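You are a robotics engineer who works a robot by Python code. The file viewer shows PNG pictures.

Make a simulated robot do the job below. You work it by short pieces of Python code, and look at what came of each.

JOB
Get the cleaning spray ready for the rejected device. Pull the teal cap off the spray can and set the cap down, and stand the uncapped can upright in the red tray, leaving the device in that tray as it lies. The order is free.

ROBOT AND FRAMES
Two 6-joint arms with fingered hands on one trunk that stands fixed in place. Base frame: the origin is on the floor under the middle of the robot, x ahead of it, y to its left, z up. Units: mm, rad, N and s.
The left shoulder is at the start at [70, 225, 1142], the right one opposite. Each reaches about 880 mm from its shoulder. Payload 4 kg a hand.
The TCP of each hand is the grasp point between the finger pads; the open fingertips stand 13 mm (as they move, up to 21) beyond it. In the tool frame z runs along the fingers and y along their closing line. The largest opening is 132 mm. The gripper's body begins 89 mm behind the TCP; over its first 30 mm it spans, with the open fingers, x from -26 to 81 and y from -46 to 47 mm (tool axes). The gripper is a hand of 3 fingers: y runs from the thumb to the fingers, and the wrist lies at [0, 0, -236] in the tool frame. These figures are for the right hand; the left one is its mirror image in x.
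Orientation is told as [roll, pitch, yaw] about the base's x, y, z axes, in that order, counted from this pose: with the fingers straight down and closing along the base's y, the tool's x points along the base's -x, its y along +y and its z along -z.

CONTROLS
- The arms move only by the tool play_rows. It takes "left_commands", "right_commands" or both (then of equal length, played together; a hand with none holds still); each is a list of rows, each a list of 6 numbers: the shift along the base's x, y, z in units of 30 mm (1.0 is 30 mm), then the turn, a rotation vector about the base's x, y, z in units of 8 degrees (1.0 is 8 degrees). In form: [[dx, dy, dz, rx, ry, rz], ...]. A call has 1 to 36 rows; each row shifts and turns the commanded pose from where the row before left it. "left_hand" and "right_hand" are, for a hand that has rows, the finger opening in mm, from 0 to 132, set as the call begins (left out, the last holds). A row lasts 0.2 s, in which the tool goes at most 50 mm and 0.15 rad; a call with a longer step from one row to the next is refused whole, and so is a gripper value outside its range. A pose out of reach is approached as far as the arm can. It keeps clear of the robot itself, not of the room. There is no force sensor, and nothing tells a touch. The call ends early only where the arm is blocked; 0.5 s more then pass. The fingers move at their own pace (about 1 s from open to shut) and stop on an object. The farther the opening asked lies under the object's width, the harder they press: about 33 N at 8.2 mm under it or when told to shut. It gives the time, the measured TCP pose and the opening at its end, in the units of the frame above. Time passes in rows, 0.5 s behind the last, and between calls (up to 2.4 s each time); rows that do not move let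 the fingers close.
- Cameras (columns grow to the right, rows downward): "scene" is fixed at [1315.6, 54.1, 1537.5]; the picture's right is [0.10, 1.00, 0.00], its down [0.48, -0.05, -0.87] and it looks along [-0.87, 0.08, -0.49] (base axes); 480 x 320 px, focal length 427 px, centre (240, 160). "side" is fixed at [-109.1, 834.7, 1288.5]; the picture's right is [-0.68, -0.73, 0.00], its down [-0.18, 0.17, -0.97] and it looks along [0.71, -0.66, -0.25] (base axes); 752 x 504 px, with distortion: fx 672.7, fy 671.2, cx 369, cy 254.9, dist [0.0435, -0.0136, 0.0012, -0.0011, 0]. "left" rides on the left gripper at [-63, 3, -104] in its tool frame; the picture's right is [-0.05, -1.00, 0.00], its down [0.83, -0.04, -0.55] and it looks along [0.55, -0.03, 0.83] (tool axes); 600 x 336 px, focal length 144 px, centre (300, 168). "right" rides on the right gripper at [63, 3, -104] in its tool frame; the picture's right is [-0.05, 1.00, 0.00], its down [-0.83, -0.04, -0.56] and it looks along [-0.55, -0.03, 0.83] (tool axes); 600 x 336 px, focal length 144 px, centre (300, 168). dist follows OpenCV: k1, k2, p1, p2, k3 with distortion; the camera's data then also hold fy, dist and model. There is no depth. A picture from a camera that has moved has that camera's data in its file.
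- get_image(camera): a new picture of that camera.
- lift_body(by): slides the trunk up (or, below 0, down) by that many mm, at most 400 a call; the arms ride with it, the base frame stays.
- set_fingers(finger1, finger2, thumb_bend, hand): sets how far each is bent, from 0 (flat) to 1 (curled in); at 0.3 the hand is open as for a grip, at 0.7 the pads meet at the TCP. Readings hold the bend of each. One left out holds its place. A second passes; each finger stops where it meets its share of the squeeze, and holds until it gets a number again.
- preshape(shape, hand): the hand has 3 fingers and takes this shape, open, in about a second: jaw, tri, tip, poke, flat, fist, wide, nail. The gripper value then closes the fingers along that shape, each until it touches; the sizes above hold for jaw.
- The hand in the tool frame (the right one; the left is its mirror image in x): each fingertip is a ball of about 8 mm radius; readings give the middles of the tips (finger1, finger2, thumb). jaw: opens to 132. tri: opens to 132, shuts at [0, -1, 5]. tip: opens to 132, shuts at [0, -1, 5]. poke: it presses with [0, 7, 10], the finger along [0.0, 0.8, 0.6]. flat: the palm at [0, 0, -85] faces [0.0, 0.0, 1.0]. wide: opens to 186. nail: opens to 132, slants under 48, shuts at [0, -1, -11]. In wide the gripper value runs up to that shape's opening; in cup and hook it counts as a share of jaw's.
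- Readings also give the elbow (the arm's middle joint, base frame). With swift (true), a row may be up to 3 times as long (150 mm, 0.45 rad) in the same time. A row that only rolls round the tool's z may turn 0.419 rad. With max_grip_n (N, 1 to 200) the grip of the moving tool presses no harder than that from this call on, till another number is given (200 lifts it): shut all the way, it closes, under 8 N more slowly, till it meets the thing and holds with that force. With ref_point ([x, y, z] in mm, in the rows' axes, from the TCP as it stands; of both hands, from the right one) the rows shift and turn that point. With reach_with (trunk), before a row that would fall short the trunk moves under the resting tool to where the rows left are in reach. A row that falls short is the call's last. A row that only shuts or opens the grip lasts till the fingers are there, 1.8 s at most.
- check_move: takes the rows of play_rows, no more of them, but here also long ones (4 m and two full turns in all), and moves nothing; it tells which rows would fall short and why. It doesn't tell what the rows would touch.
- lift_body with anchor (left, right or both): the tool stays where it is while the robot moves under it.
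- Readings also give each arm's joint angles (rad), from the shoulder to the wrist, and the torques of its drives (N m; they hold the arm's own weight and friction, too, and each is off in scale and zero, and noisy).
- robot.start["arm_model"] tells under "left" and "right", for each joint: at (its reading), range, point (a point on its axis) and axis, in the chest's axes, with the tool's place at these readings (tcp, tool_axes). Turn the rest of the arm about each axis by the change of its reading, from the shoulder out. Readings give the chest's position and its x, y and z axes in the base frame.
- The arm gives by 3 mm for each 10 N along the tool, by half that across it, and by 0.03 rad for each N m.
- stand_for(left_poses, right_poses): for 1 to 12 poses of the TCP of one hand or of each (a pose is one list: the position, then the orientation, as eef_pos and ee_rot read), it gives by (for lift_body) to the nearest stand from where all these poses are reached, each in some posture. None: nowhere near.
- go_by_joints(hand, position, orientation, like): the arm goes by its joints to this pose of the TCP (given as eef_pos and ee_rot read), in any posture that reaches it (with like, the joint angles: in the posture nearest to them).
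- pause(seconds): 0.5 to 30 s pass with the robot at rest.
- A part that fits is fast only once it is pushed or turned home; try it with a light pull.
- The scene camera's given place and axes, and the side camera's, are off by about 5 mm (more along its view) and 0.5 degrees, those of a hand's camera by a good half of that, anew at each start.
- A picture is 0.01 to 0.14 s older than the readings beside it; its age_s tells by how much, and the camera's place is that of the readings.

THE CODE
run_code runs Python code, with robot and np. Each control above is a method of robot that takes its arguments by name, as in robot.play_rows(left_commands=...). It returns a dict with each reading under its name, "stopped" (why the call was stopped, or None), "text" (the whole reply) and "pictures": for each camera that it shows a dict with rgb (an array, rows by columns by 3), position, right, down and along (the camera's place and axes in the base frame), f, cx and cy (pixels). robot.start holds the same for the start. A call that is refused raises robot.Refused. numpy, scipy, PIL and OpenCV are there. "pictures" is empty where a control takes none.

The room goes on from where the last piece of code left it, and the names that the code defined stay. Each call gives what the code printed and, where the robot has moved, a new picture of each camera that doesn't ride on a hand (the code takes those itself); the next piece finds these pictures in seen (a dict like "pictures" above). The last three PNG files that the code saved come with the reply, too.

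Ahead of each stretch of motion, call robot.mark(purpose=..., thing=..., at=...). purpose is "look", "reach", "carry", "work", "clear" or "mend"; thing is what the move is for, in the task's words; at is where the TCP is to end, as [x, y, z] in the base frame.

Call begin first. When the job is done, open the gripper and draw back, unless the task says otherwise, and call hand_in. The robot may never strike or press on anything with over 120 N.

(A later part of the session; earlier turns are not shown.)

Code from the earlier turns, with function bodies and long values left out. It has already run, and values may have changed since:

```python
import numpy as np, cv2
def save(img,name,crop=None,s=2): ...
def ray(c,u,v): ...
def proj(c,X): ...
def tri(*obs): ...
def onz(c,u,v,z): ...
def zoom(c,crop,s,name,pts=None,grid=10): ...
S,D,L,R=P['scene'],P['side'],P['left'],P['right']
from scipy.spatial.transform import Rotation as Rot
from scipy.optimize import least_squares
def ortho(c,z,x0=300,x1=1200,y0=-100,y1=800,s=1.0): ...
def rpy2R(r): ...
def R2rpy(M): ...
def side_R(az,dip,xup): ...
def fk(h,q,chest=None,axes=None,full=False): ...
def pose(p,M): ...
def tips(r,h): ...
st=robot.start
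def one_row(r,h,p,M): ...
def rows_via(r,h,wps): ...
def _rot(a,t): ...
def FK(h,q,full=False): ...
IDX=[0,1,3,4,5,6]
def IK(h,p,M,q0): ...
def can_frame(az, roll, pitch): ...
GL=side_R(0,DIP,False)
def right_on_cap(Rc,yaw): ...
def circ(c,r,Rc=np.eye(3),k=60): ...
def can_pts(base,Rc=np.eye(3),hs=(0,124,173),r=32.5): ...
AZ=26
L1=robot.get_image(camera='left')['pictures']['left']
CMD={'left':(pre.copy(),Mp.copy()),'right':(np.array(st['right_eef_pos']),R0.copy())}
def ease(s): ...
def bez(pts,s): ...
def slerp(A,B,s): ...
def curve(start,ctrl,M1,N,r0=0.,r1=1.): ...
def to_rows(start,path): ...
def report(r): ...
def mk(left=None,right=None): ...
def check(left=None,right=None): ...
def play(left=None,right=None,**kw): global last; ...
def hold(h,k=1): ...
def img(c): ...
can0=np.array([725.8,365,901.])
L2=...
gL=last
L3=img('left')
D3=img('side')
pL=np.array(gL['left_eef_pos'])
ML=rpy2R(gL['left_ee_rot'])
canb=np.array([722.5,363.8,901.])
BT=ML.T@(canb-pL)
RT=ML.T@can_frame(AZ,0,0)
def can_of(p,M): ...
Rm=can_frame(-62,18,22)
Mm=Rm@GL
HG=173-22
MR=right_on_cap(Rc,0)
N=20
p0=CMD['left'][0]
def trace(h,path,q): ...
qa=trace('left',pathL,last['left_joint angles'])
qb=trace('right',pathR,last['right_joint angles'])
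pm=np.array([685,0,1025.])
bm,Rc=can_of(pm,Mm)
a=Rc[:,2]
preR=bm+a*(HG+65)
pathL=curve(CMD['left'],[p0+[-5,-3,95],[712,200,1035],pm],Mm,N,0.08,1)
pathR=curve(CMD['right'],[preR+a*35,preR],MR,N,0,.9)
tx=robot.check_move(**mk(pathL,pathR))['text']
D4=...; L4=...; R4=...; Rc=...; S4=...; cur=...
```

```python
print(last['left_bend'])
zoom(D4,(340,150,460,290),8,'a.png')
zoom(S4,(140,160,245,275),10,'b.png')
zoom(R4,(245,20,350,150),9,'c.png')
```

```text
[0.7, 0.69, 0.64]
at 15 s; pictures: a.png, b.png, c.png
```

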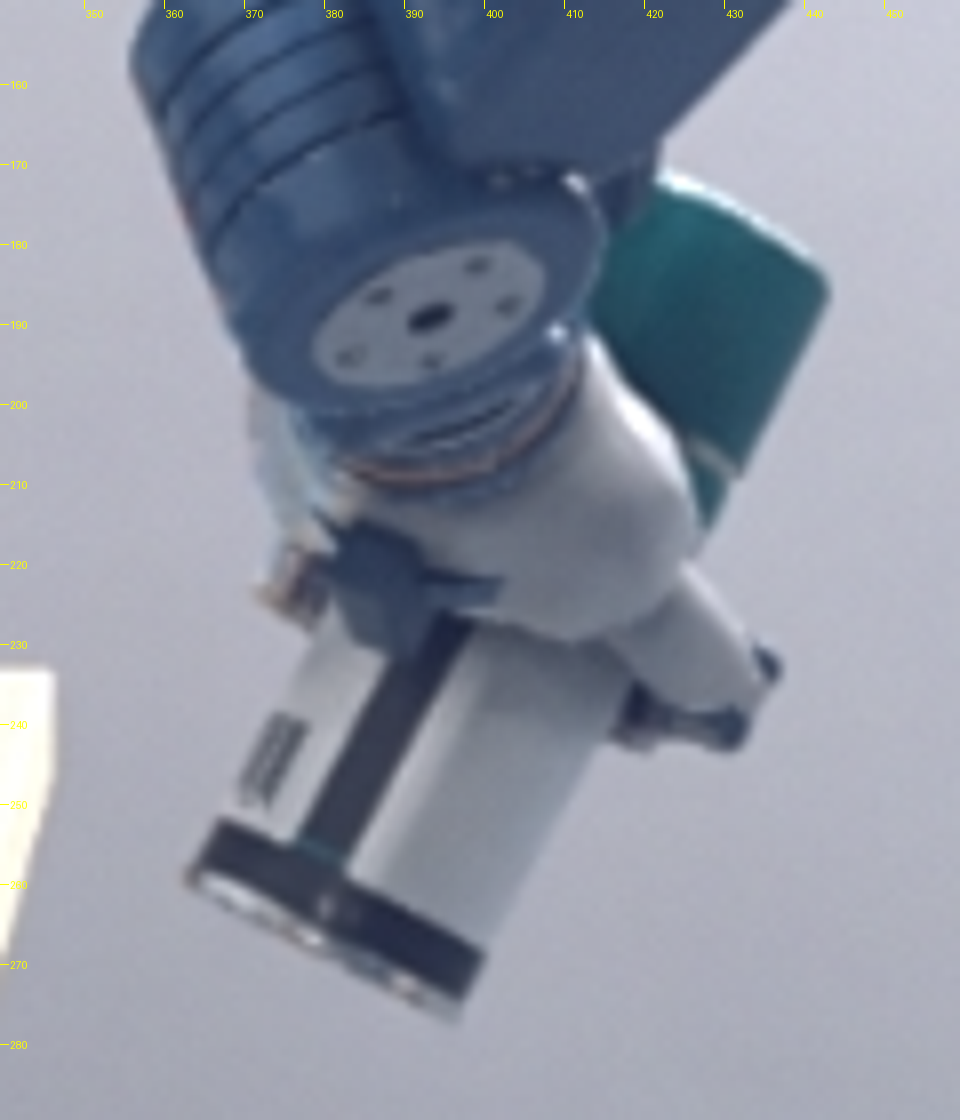

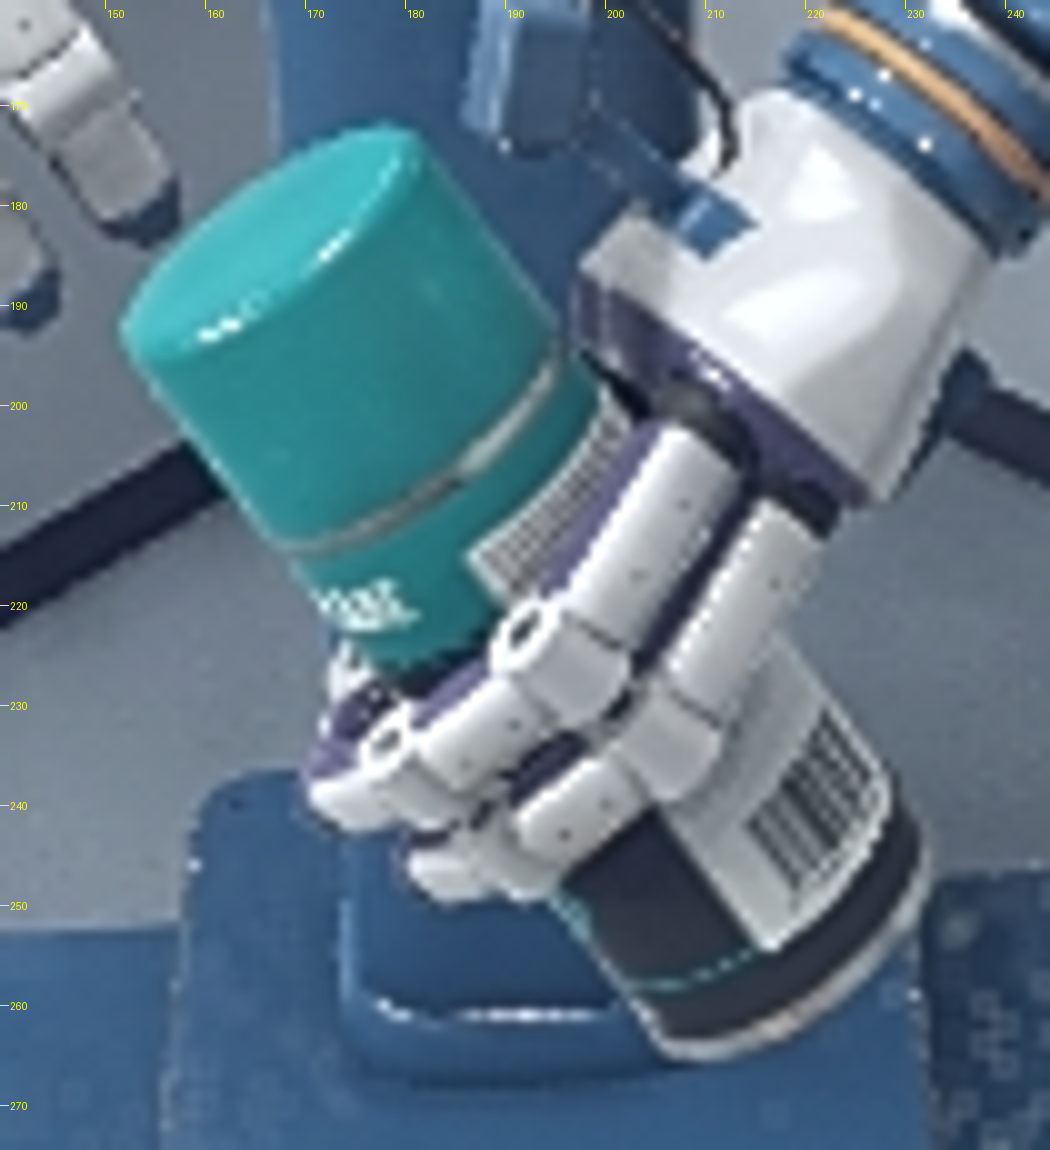

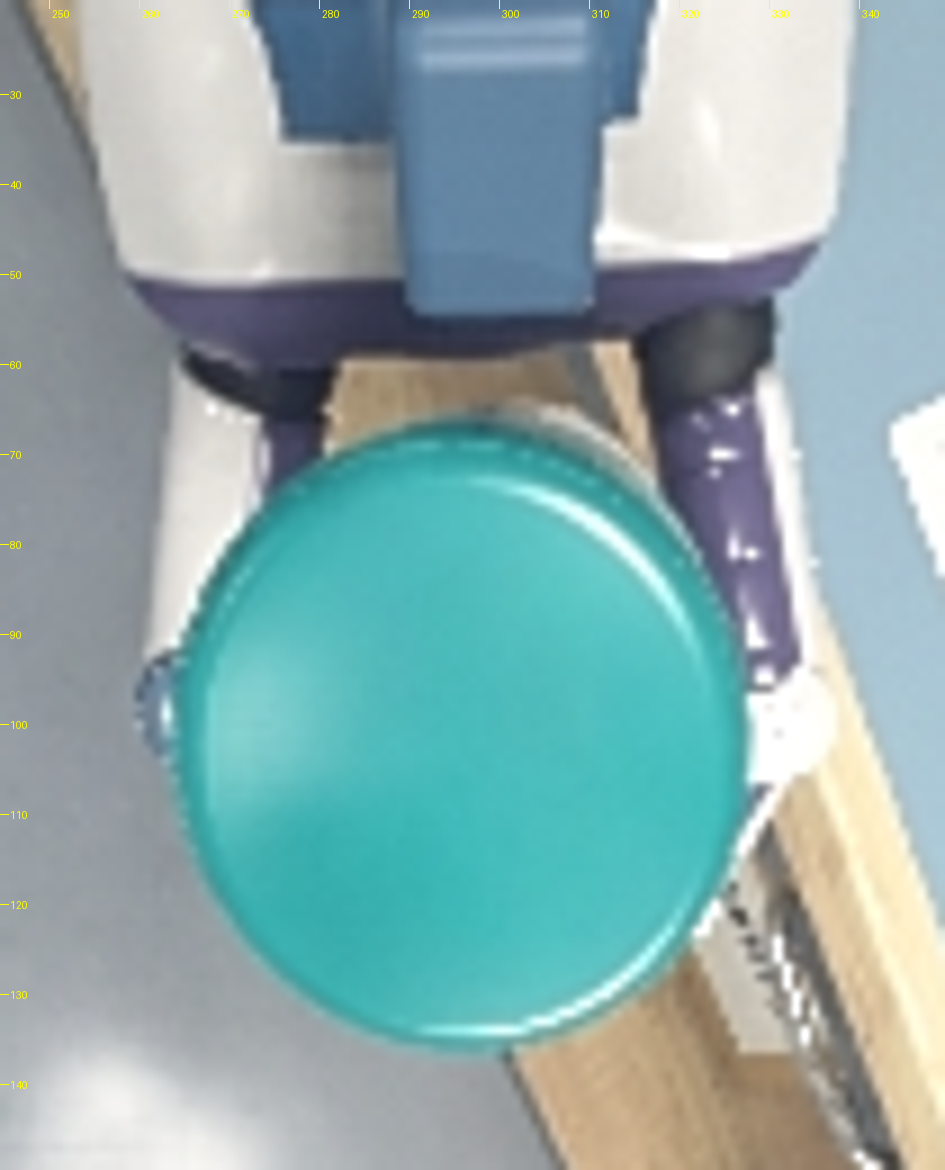

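```python
def Z(crop,s,pts): return [(x/s+crop[0]-.5,y/s+crop[1]-.5) for x,y in pts]
def fitcan(sil,rings,b0,a0,r=32.):
    a0=np.array(a0);e1=np.cross(a0,[1,0,0]);e1/=np.linalg.norm(e1);e2=np.cross(a0,e1)
    def un(x):
        a=a0+x[3]*e1+x[4]*e2;return b0+x[:3],a/np.linalg.norm(a)
    def f(x):
        b,a=un(x);out=[]
        for c,pts in sil:
            for u,v in pts:
                o,d=ray(c,u,v);m=np.cross(d,a);out.append(abs((b-o)@m)/np.linalg.norm(m)-r)
        for c,h,rr,pts in rings:
            ee=np.cross(a,e2);ee/=np.linalg.norm(ee);C=circ(b+a*h,rr,np.c_[ee,np.cross(a,ee),a],720)
            for u,v in pts:
                o,d=ray(c,u,v);V=C-o;out.append(np.linalg.norm(V-np.outer(V@d,d),axis=1).min())
        return np.array(out)
    s=least_squares(f,np.zeros(5),x_scale=[1,1,1,.01,.01],diff_step=None)
    return un(s.x)+(s.fun,)
zd=lambda p:Z((340,150),8,p);zs=lambda p:Z((140,160),10,p);zr=lambda p:Z((245,20),9,p)
sil=[(D4,zd([(815,325),(750,458),(600,750),(480,968),(300,672),(205,842)])),(S4,zs([(145,380),(255,528),(580,930),(640,1015),(440,165),(545,300),(790,645),(900,795)]))]
rings=[(D4,0,31.5,zd([(184,880),(455,1024),(320,955)])),(S4,0,31.5,zs([(700,1060),(800,1030),(890,950)])),
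       (S4,127.5,32,zs([(300,548),(400,517),(500,432)])),(D4,127.5,32,zd([(700,445),(738,470)])),
       (S4,172,31,zs([(170,245),(260,172),(360,126)])),(D4,172,31,zd([(690,175),(770,213)])),
       (R4,171,31.5,zr([(173,740),(748,740),(460,1053),(460,420),(260,955),(665,955),(260,510)]))]
pl,Ml=cur('left');b0,Rc0=can_of(pl,Ml)
b,a,res_=fitcan(sil,rings,b0-Rc0[:,0]*33,Rc0[:,2]);print(b,a,res_)
print('in can frame: base shift',Rc0.T@(b-b0),'axis',Rc0.T@a*57.3)
print('tool frame base',Ml.T@(b-pl),'axis',Ml.T@a,' axis at tool x=0:',(lambda B,A:B-A*B[0]/A[0])(Ml.T@(b-pl),Ml.T@a))
def frame_from(a,xh):
    y=np.cross(a,xh);y/=np.linalg.norm(y);return np.c_[np.cross(y,a),y,a]
Rc=frame_from(a,Ml[:,2]);cp=can_pts(b,Rc,hs=(0,128,173),r=32)
zoom(S4,(140,160,245,275),8,'a.png',proj(S4,cp));zoom(R4,(245,20,350,150),7,'b.png',proj(R4,cp[120:]));zoom(L4,(100,0,500,336),3,'c.png',proj(L4,cp[:120]),grid=20)
```

```text
[682.5   72.1  982.32] [-0.16 -0.5   0.85] [-2.68 -1.37  0.13 -0.24 -0.35  0.21  3.13  3.18 -0.56 -0.09 -2.24 -0.73 -0.29  0.45  1.71  1.67  1.55  2.79  3.52  2.61  2.86  3.29  1.24  1.49  1.91  2.17  2.2   0.93
  4.7   5.58  1.89  0.79  1.68  3.32  0.14  3.21  2.94]
in can frame: base shift [-35.33   9.83  -2.6 ] axis [ 1.19 -4.42 57.12]
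tool frame base [ 78.98  11.41 -24.02] axis [-0.97 -0.07 -0.24]  axis at tool x=0: [  0.     5.31 -43.51]
at 15 s; pictures: a.png, b.png, c.png
```

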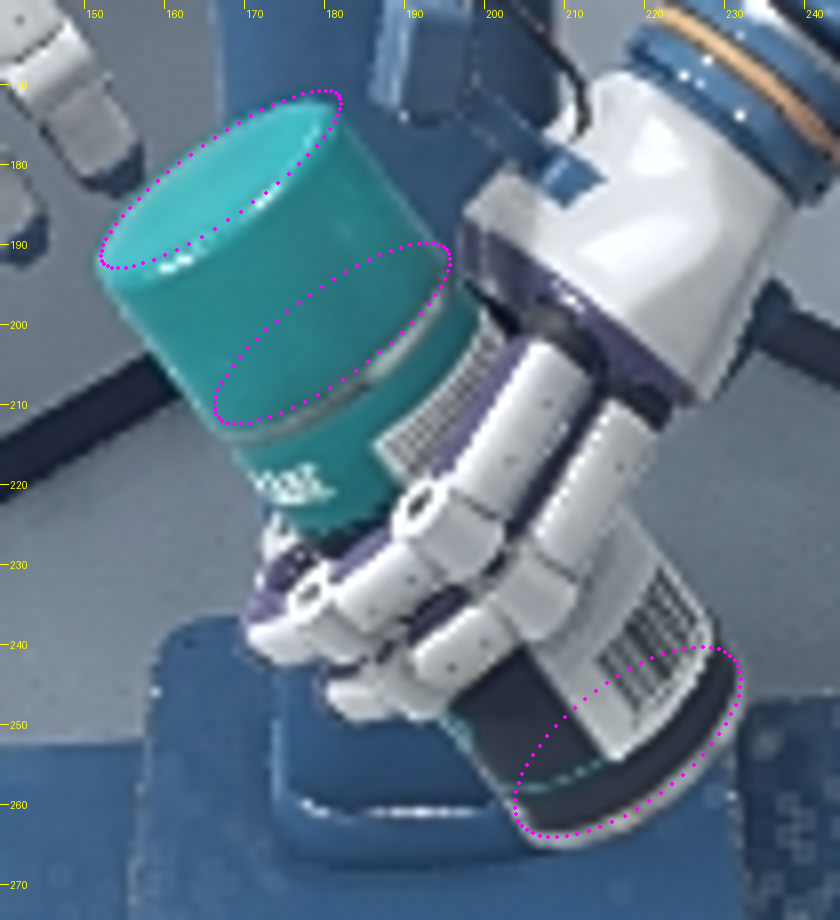

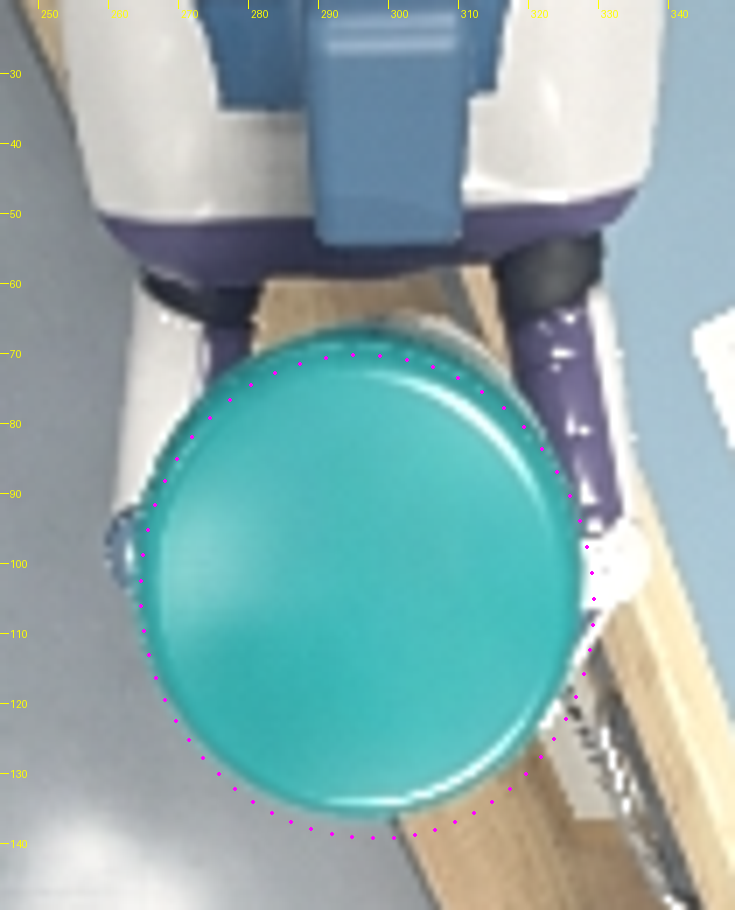

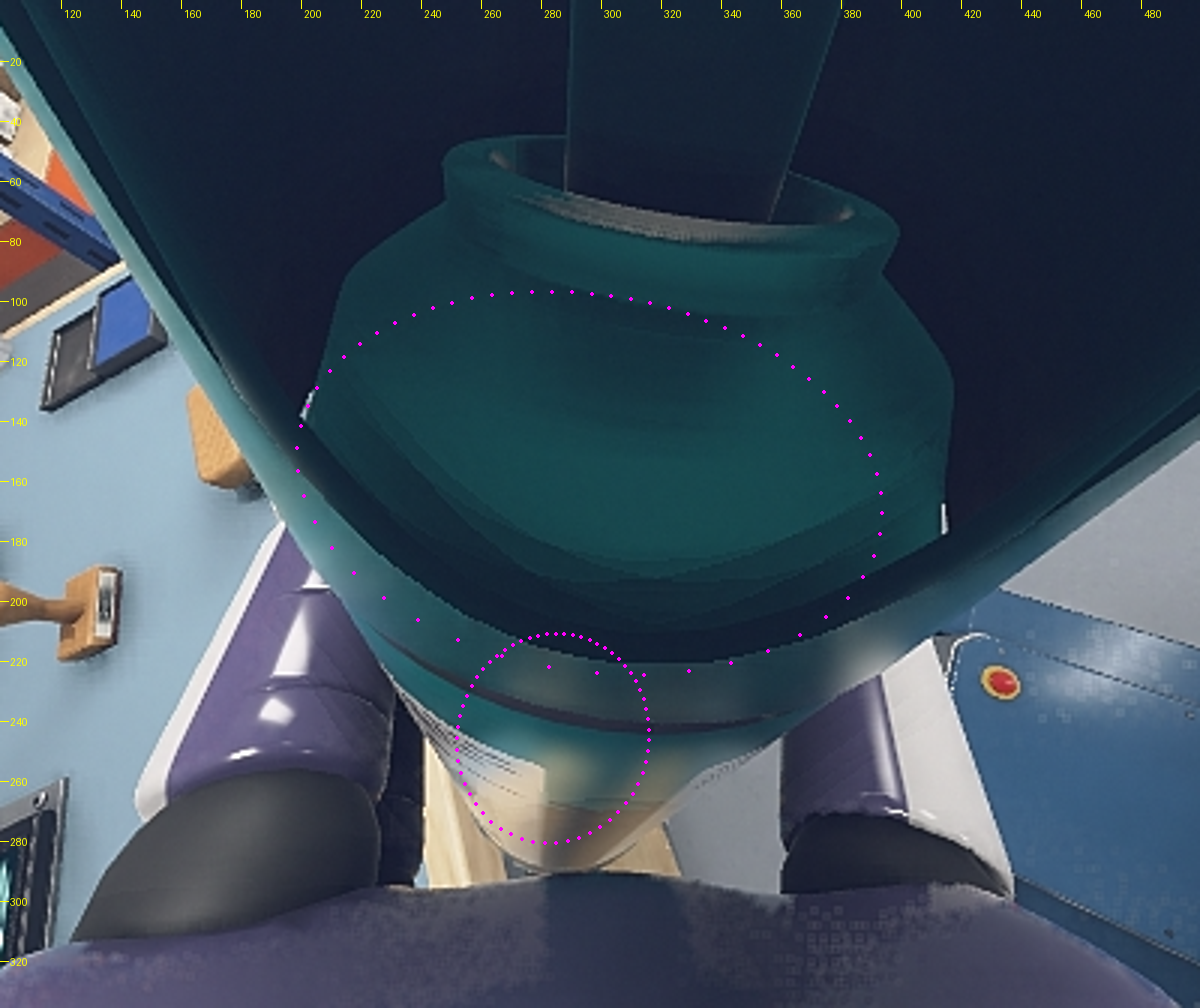

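```python
zl=lambda p:Z((100,0),3,p)
SIG={'S':(5,.5),'D':(5,.5),'L':(2.5,.3),'R':(2.5,.3)}
def adj(c,x):
    A=np.c_[c['right'],c['down'],c['along']];A2=A@Rot.from_rotvec(np.radians(x[3:])).as_matrix()
    d=dict(c);d['position']=np.array(c['position'])+A@x[:3];d['right'],d['down'],d['along']=A2.T;return d
def ring_res(c,b,a,h,rr,u,v):
    o,d=ray(c,u,v);e=np.cross(a,[1,0,0]);e/=np.linalg.norm(e);C=circ(b+a*h,rr,np.c_[e,np.cross(a,e),a],180)
    V=C-o;W=V-np.outer(V@d,d);i=np.argmin(np.linalg.norm(W,axis=1))
    T=W[(i+1)%180]-W[i-1];m=np.cross(d,T);m/=np.linalg.norm(m)
    return W[i]@m
def sil_res(c,b,a,r,u,v):
    o,d=ray(c,u,v);m=np.cross(d,a);return abs((b-o)@m)/np.linalg.norm(m)-r
def pt_res(c,X,u,v):
    o,d=ray(c,u,v);V=X-o;W=V-(V@d)*d;return [W@c['right'],W@c['down']]
z1=lambda p:Z((150,0),4,p)
# can standing on the bench (start pictures, L1, L2)
sil0=[('D',D,Z((170,220),7,[(120,170),(168,880),(450,160),(485,880)])),('S',S,Z((335,195),9,[(238,250),(145,780),(570,290),(470,760)])),
      ('L',L1,z1([(470,250),(503,530),(692,280),(648,560)])),('L',L2,zl([(320,50),(480,580),(915,50),(700,590)])),('R',R,Z((455,125),8,[(300,320),(600,465),(400,135),(850,305)]))]
ring0=[('D',D,0,31.5,Z((170,220),7,[(300,980)])),('S',S,0,31.5,Z((335,195),9,[(300,965)])),('L',L1,0,31.5,z1([(575,661)])),('L',L2,0,31.5,zl([(580,714)])),
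       ('D',D,127.5,32,Z((170,220),7,[(280,384)])),('S',S,127.5,32,Z((335,195),9,[(400,495)])),('L',L1,127.5,32,z1([(580,437)])),('L',L2,127.5,32,zl([(620,354)])),
       ('D',D,172,31,Z((170,220),7,[(290,87)])),('S',S,172,31,Z((335,195),9,[(390,122)])),('L',L1,172,31,z1([(580,175)]))]
sil1=[('D',D4,sil[0][1]),('S',S4,sil[1][1]),('L',L4,zl([(420,715),(470,810),(705,790)]))]
ring1=[({id(D4):'D',id(S4):'S',id(R4):'R'}[id(c)],c,h,rr,p) for c,h,rr,p in rings]+[('L',L4,0,31.5,zl([(575,871)]))]
tl,tr=tips(st,'left'),tips(st,'right');tr4=tips(last,'right')
known=[('D',D,X,uv) for X,uv in zip(np.vstack([tl,tr]),Z((290,0),4,[(106,610),(156,615),(467,579),(945,446),(993,446),(1158,433)]))]
known=[('D',D,X,min([k[3] for k in known],key=lambda uv:np.linalg.norm(proj(D,X)[0]-uv))) for X in np.vstack([tl,tr])]
known+=[('S',S,tl[2],Z((0,0),4,[(1004,476)])[0]),('S',S4,tr4[0],Z((90,90),6,[(380,537)])[0]),('S',S4,tr4[1],Z((90,90),6,[(310,590)])[0])]
static=[[('S',S,343.5,219.5),('D',D,288,378.5),('L',L,238,105)],[('S',S,405.5,244),('D',D,168.5,380),('L',L,175,52.5)],[('S',S,432.5,203),('D',D,111.5,467),('L',L,147.5,118)],
 [('D',D,252,293),('L',L1)+z1([(998,512)])[0],('L',L2)+zl([(1081,474)])[0],('R',R4)+Z((150,30),4,[(925,285)])[0]],
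 [('D',D,293,292.5),('L',L1)+z1([(1092,599)])[0],('R',R4)+Z((150,30),4,[(846,333)])[0]],
 [('D',D,240.5,316.5),('L',L1)+z1([(829,560)])[0],('R',R4)+Z((150,30),4,[(866,101)])[0]],
 [('D',D,287,316),('L',L2)+zl([(1079,699)])[0],('R',R4)+Z((150,30),4,[(775,151)])[0]]]
X0=[tri(*[o[1:] for o in s])[0] for s in static]
e1,e2=Rc[:,0],Rc[:,1];bI,aI=b.copy(),a.copy();keys=list(SIG)
def unpack(x):
    off={k:x[6*i:6*i+6] for i,k in enumerate(keys)};a=aI+(x[30]*e1+x[31]*e2)/57.3
    return off,can0+x[24:27],bI+x[27:30],a/np.linalg.norm(a),x[32:].reshape(-1,3)+np.array(X0)
def f(x):
    off,c0,b,a,XS=unpack(x);out=[];cache={}
    def C(k,c):
        if id(c) not in cache: cache[id(c)]=adj(c,off[k])
        return cache[id(c)]
    for k in keys: out+=list(off[k][:3]/SIG[k][0]*1.5)+list(off[k][3:]/SIG[k][1]*1.5)
    for bb,aa,ss,rs in((c0,np.array([0,0,1.]),sil0,ring0),(b,a,sil1,ring1)):
        for k,c,p in ss: out+=[sil_res(C(k,c),bb,aa,32,*uv) for uv in p]
        for k,c,h,rr,p in rs: out+=[ring_res(C(k,c),bb,aa,h,rr,*uv) for uv in p]
    for k,c,X,uv in known: out+=[v/2 for v in pt_res(C(k,c),X,*uv)]
    for X,s in zip(XS,static):
        for k,c,u,v in s: out+=[w/2 for w in pt_res(C(k,c),X,u,v)]
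    return np.array(out)
s=least_squares(f,np.zeros(32+3*len(X0)),loss='soft_l1',max_nfev=25,jac='2-point',diff_step=None)
OFF,c0,b,a,XS=unpack(s.x);print(OFF,'\n',c0,b,a,'\n',XS,'\n',s.fun[24:])
print('tool frame base',Ml.T@(b-pl),'axis',Ml.T@a,' axis at tool x=0:',(lambda B,A:B-A*B[0]/A[0])(Ml.T@(b-pl),Ml.T@a))
```

```text
{'S': array([-2.08, -0.07, 13.27,  0.17,  0.26,  0.04]), 'D': array([-0.72, -0.26,  9.52, -0.08,  0.15,  0.07]), 'L': array([ 0.21,  0.8 ,  2.85, -0.18,  0.04, -0.06]), 'R': array([ 0.4 , -0.09,  0.62, -0.05,  0.06, -0.11])} 
 [719.83 362.9  902.56] [675.58  75.56 982.66] [-0.13 -0.51  0.85] 
 [[529.87 375.12 928.24]
 [625.77 484.02 928.21]
 [486.41 613.88 928.66]
 [921.9  168.63 901.59]
 [871.2  112.07 902.19]
 [827.02 253.91 901.31]
 [776.1  196.16 901.51]] 
 [-0.09  0.11 -0.06 -0.44 -0.47 -0.16 -1.02  0.17 -1.02  0.19  1.14  1.16  0.69  1.02 -1.71 -0.07  0.18  0.22  2.63 -1.29  0.72 -0.98  0.46 -0.84 -1.14  0.27 -0.65 -0.03
  0.04 -0.33 -0.78 -0.67  0.09  0.38 -0.89 -1.2  -0.01 -0.09  0.66 -0.95 -0.04 -0.03  0.87 -0.23 -0.2  -1.27 -0.01 -0.08  0.77  1.39  0.91 -1.43 -1.69 -1.01 -0.03 -1.09
  0.05 -0.56  0.46 -1.73 -1.85 -1.2   2.35  3.2   0.1  -0.21 -0.76 -0.87 -0.08  0.42 -0.01 -0.07 -0.26  0.16 -0.47  0.22 -0.54 -0.05  0.08 -0.07  0.3   0.02  0.21  0.1
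  0.37  0.17 -0.53 -0.01 -1.05  0.27  0.45  0.36 -0.21 -0.33  0.65  0.72  1.37 -0.42  0.25  0.07  1.25 -0.04  0.13  0.37 -0.16 -0.3   0.37  0.49 -0.09  0.11  0.19  0.04
  0.07  0.11  0.23 -0.14 -0.19 -0.03  0.18  0.   -0.14  0.01  0.13  0.01 -0.1  -0.22 -0.1   0.1  -0.23 -0.16  0.04  0.17 -0.1   0.11]
tool frame base [ 81.07   6.5  -29.64] axis [-0.97 -0.05 -0.22]  axis at tool x=0: [  0.     2.22 -47.71]
at 15 s; pictures: none, as the robot has not moved
```

```python
def f2(x):
    off,c0,b,a,XS=unpack(x[:-3]);dr,dh1,dh2=x[-3:];out=[];cache={}
    def C(k,c):
        if id(c) not in cache: cache[id(c)]=adj(c,off[k])
        return cache[id(c)]
    for k in keys: out+=list(off[k][:3]/SIG[k][0]*np.array([1.7,1.7,1.]))+list(off[k][3:]/SIG[k][1]*1.5)
    for bb,aa,ss,rs in((c0,np.array([0,0,1.]),sil0,ring0),(b,a,sil1,ring1)):
        for k,c,p in ss: out+=[sil_res(C(k,c),bb,aa,32+dr,*uv) for uv in p]
        for k,c,h,rr,p in rs: out+=[ring_res(C(k,c),bb,aa,h+(0 if h==0 else dh1 if h<150 else dh2),rr+dr,*uv) for uv in p]
    for k,c,X,uv in known: out+=[v/2 for v in pt_res(C(k,c),X,*uv)]
    for X,s_ in zip(XS,static):
        for k,c,u,v in s_: out+=[w/2 for w in pt_res(C(k,c),X,u,v)]
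    return np.array(out)
s2=least_squares(f2,np.r_[s.x,0,0,0],loss='soft_l1',max_nfev=25)
OFF,c0,b,a,XS=unpack(s2.x[:-3]);print(OFF,'\n',c0,b,a,s2.x[-3:],'\n',XS,s.cost,s2.cost)
print('tool frame base',Ml.T@(b-pl),'axis',Ml.T@a,' axis at tool x=0:',(lambda B,A:B-A*B[0]/A[0])(Ml.T@(b-pl),Ml.T@a))
RAD=32+s2.x[-3];H1=127.5+s2.x[-2];H2=173+s2.x[-1]
def cam(c):
    return adj(img(c),OFF[{'scene':'S','side':'D','left':'L','right':'R'}[c]])
Rc=frame_from(a,Ml[:,2]);cp=can_pts(b,Rc,hs=(0,H1,H2-1),r=RAD)
zoom(S4,(140,160,245,275),8,'a.png',proj(adj(S4,OFF['S']),cp));zoom(R4,(245,20,350,150),7,'b.png',proj(adj(R4,OFF['R']),cp[120:]));zoom(L4,(100,0,500,336),3,'c.png',proj(adj(L4,OFF['L']),cp[:120]),grid=20)
```

```text
{'S': array([-0.41, -0.61,  5.12,  0.09,  0.17,  0.18]), 'D': array([ 0.44, -0.04,  1.84, -0.15,  0.04,  0.04]), 'L': array([-0.41,  0.77,  4.59, -0.05, -0.03, -0.02]), 'R': array([ 0.39,  1.36,  0.27, -0.1 ,  0.09, -0.09])} 
 [721.88 364.83 897.81] [677.38  75.74 979.65] [-0.14 -0.51  0.85] [0.19 2.18 4.57] 
 [[530.1  376.8  925.43]
 [626.75 486.74 925.27]
 [486.72 617.35 925.45]
 [925.56 169.22 898.51]
 [874.53 112.29 898.94]
 [829.74 255.28 898.33]
 [778.2  196.87 898.63]] 34.006935736922074 20.9742341411223
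tool frame base [ 83.44   7.32 -27.19] axis [-0.97 -0.05 -0.22]  axis at tool x=0: [  0.     2.67 -46.17]
at 15 s; pictures: a.png, b.png, c.png
```

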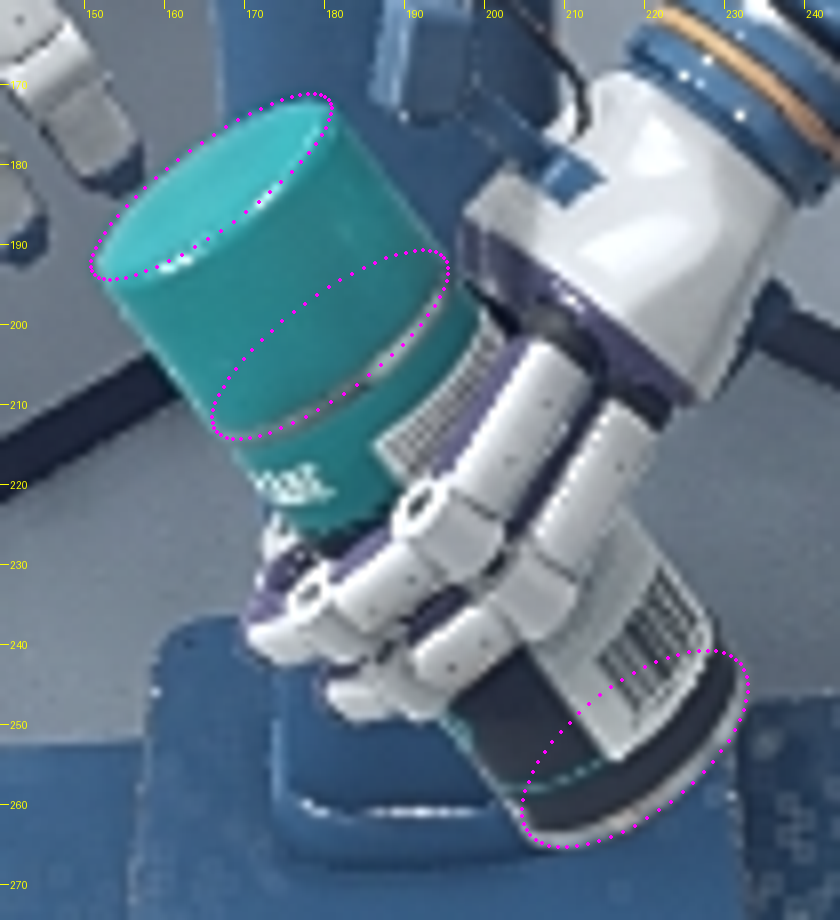

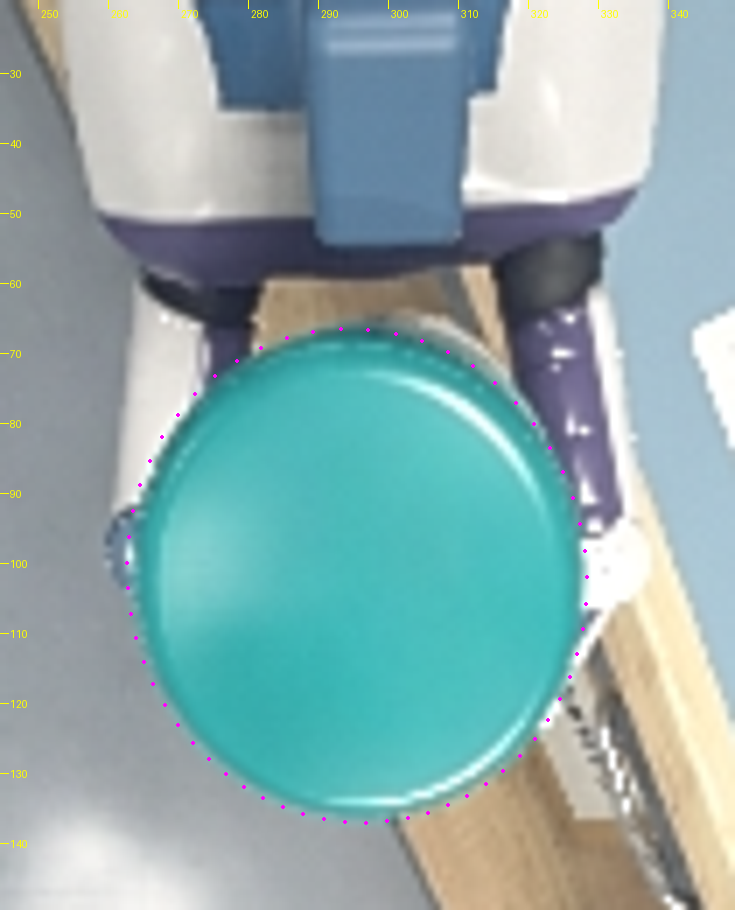

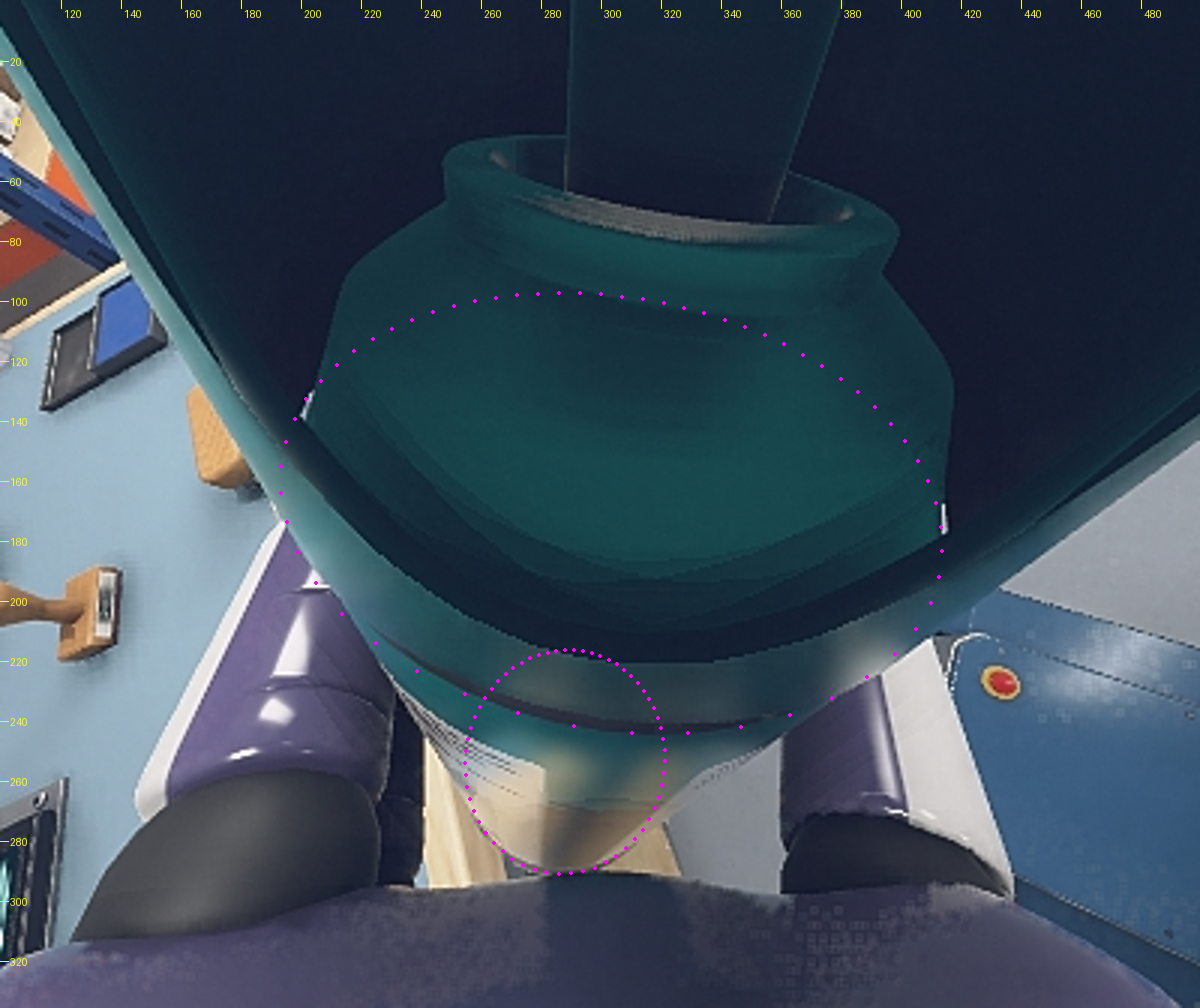

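```python
BT=Ml.T@(b-pl);RT=Ml.T@Rc
HG=153.
gR=b+a*HG;MR=right_on_cap(Rc,0)
pathR=curve(CMD['right'],[gR+a*50,gR],MR,7,0,.7)
print(trace('right',pathR+[(gR+a*70,MR)],last['right_joint angles'])[-2:])
tx=robot.check_move(**mk(None,pathR))['text'];print(tx)
if 'short' not in tx:
    robot.mark(purpose='reach',thing='teal cap',at=gR.round(1).tolist())
    play(None,pathR,right_hand=100)
    b,Rc=can_of(*cur('left'));cp=can_pts(b,Rc,hs=(0,H1,H2-1),r=RAD)
    R5=cam('right');S5=cam('scene')
    zoom(R5,(150,0,450,290),4,'a.png',proj(R5,np.vstack([cp[60:],tips(last,'right')])),grid=20)
    zoom(S5,(100,100,260,280),6,'b.png',proj(S5,np.vstack([cp,tips(last,'right')])),grid=20)
    print(Rc.T@(tips(last,'right')-b).T)
```

```text
[[ 2.49 -0.22  0.    1.16  0.74 -1.16 -0.51]
 [ 2.56 -0.14  0.    1.11  0.66 -1.28 -0.47]]
every row is in reach
right fingertips at the last pose, as now bent (base frame): [[707.0, 30.0, 1131.0], [718.0, 11.0, 1122.0], [597.0, -20.0, 1085.0]]
t 16.8 stopped None
left [ 684.     0.3 1024.6] err [-1.   0.3 -0.4] [-0.1   0.15 -0.09] w 25.2 q [ 2.44 -0.19  0.    1.59 -1.58  0.76  2.32] 
   tips [[-12.1, 11.5, 0.8], [12.4, 11.6, 1.3], [0.2, -12.2, -2.0]] tq [18.27, 3.19, 0.6, -5.55, 0.8, 0.63, 0.02]
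right [ 654.2   -1.6 1109.3] err [-2.39  0.19 -0.6 ] [-0.23  0.4   0.2 ] w 97.0 q [ 2.49 -0.22  0.    1.16  0.74 -1.17 -0.51] 
   tips [[11.8, 57.3, 5.1], [-12.0, 57.5, 4.7], [-0.2, -60.0, 3.8]] tq [17.91, 2.44, 0.33, -4.51, 0.74, 0.17, -0.04]
[[-12.76  11.04  -0.78]
 [ 54.89  55.09 -62.4 ]
 [147.12 147.53 149.46]]
at 17 s; pictures: scene, side, a.png, b.png
```

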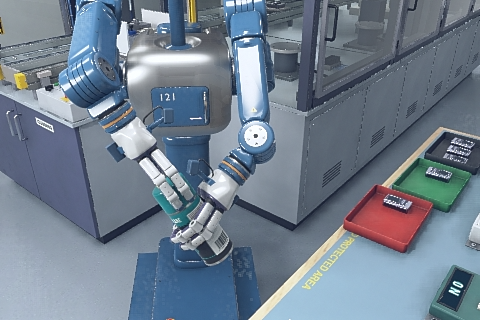

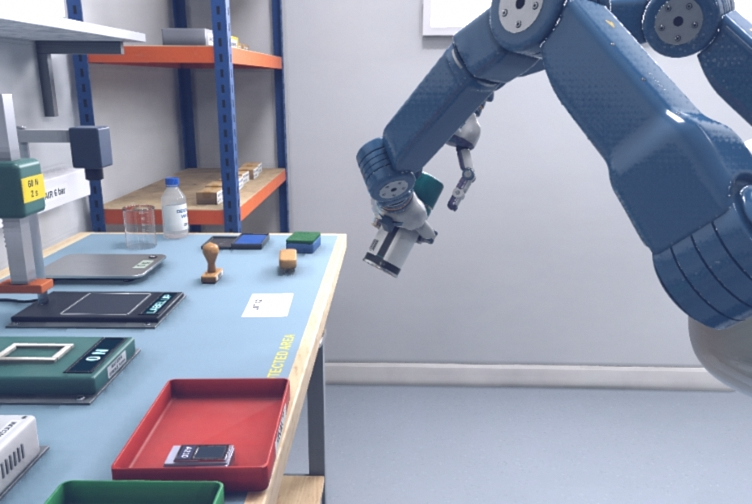

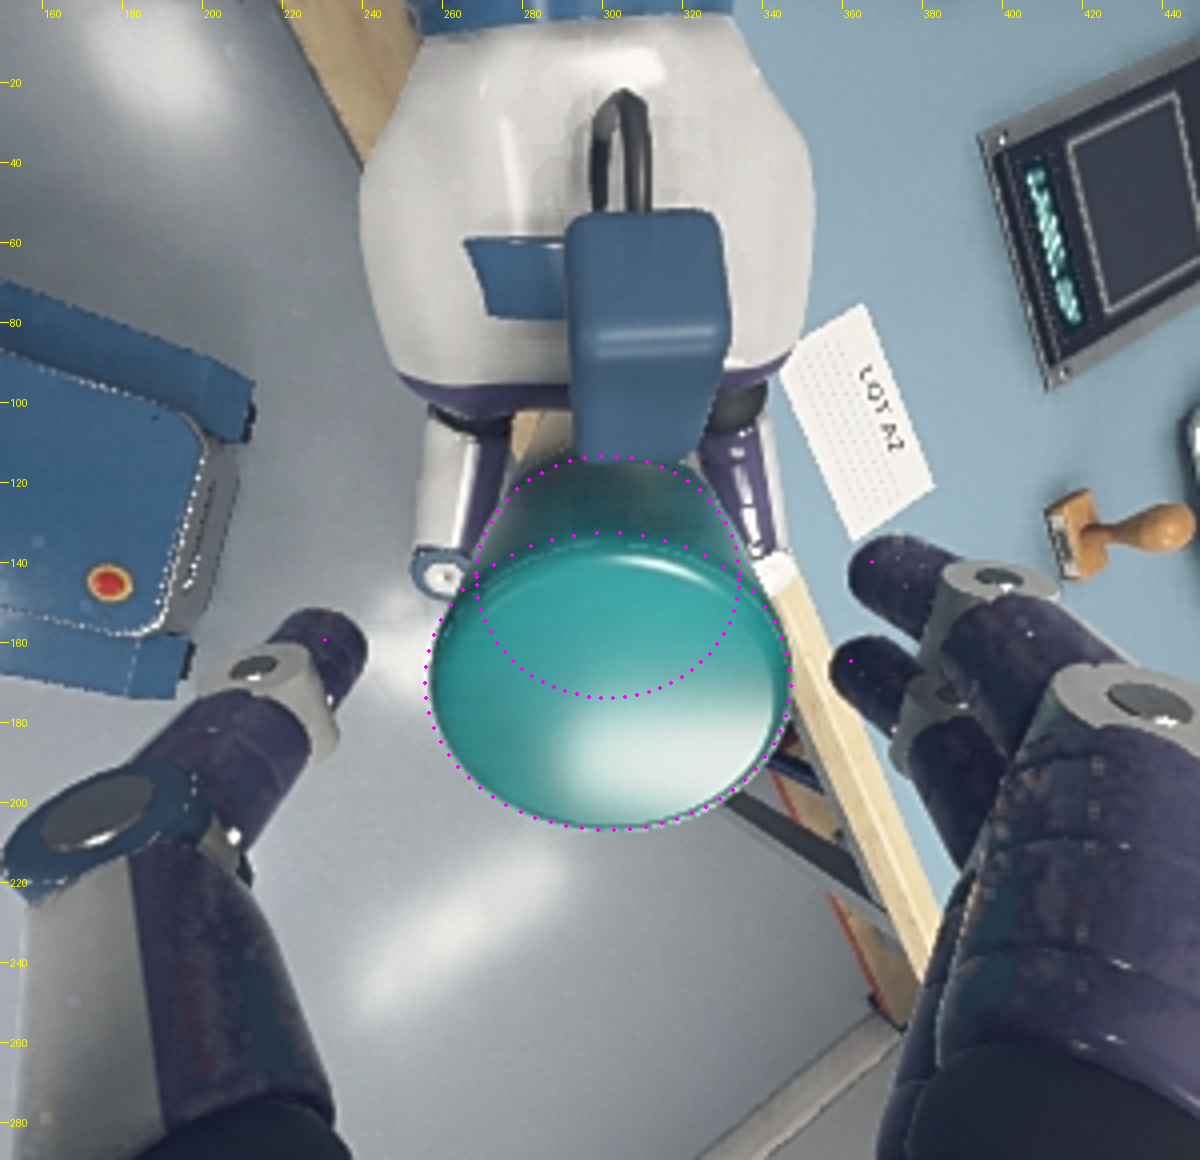

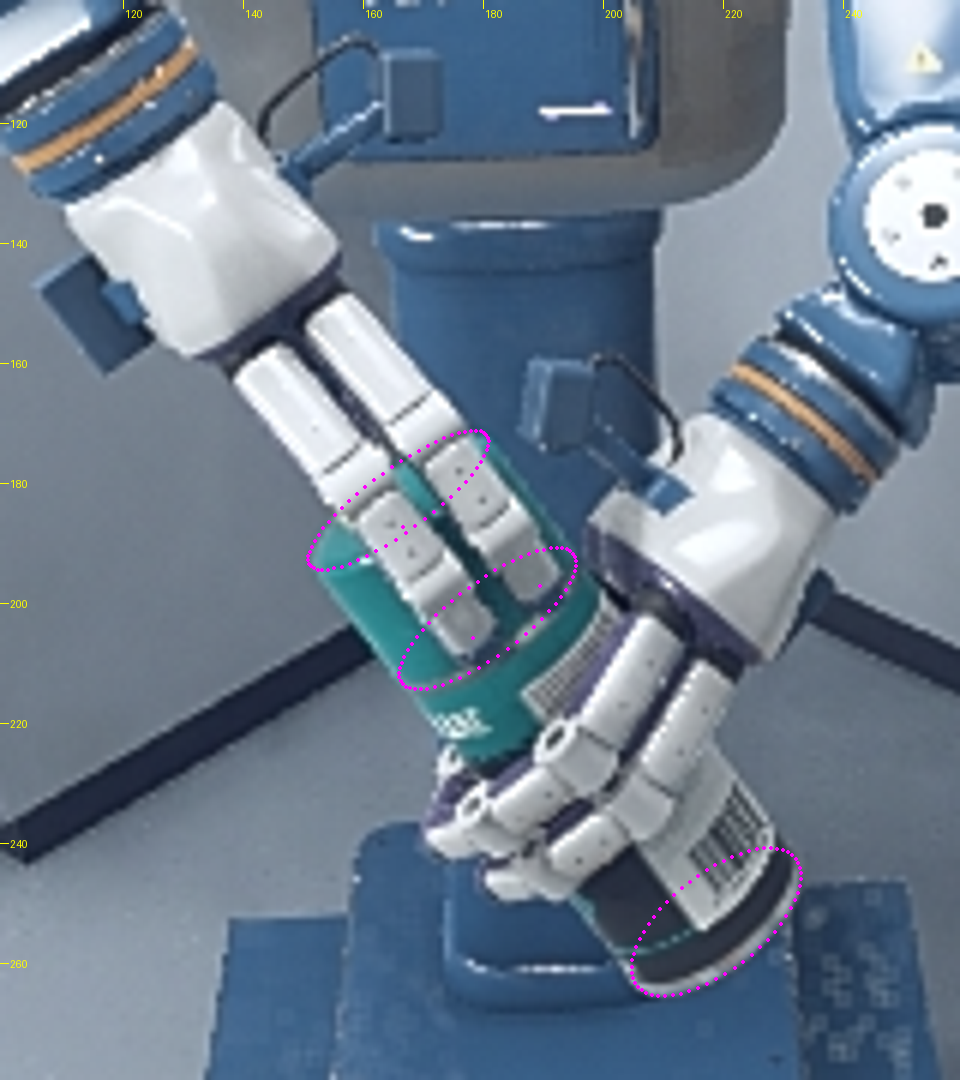

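```python
p,M=CMD['right'];q=p+Rc[:,1]*2.2+Rc[:,0]*0.5
play(None,[(q,M)]*5,right_hand=0)
b,Rc=can_of(*cur('left'));cp=can_pts(b,Rc,hs=(0,H1,H2-1),r=RAD)
R6=cam('right');S6=cam('scene');grip=last
zoom(R6,(150,0,450,290),4,'a.png',proj(R6,np.vstack([cp[60:],tips(last,'right')])),grid=20)
zoom(S6,(100,100,260,280),6,'b.png',proj(S6,np.vstack([cp,tips(last,'right')])),grid=20)
print(Rc.T@(tips(last,'right')-b).T,last['right_bend'],last['left_bend'])
```

```text
t 18.3 stopped None
left [ 684.     0.3 1024.5] err [-1.   0.3 -0.5] [-0.1   0.15 -0.09] w 25.1 q [ 2.44 -0.19  0.    1.59 -1.58  0.76  2.32] 
   tips [[-12.1, 11.5, 0.8], [12.4, 11.6, 1.3], [0.2, -12.2, -2.0]] tq [18.64, 3.12, 0.46, -5.55, 0.98, 0.49, -0.01]
right [ 656.3   -1.7 1110.7] err [-2.47 -0.18  0.29] [-0.23  0.4   0.2 ] w 65.2 q [ 2.48 -0.22  0.    1.15  0.74 -1.17 -0.5 ] 
   tips [[11.9, 39.1, 5.0], [-11.6, 37.5, 5.2], [-0.4, -44.1, 4.2]] tq [17.41, 2.8, 0.29, -4.69, 0.52, -0.03, 0.05]
[[-12.51  10.99  -0.22]
 [ 39.02  37.42 -44.17]
 [148.43 148.25 149.96]] [0.52, 0.52, 0.49] [0.7, 0.69, 0.64]
at 18 s; pictures: scene, side, a.png, b.png
```

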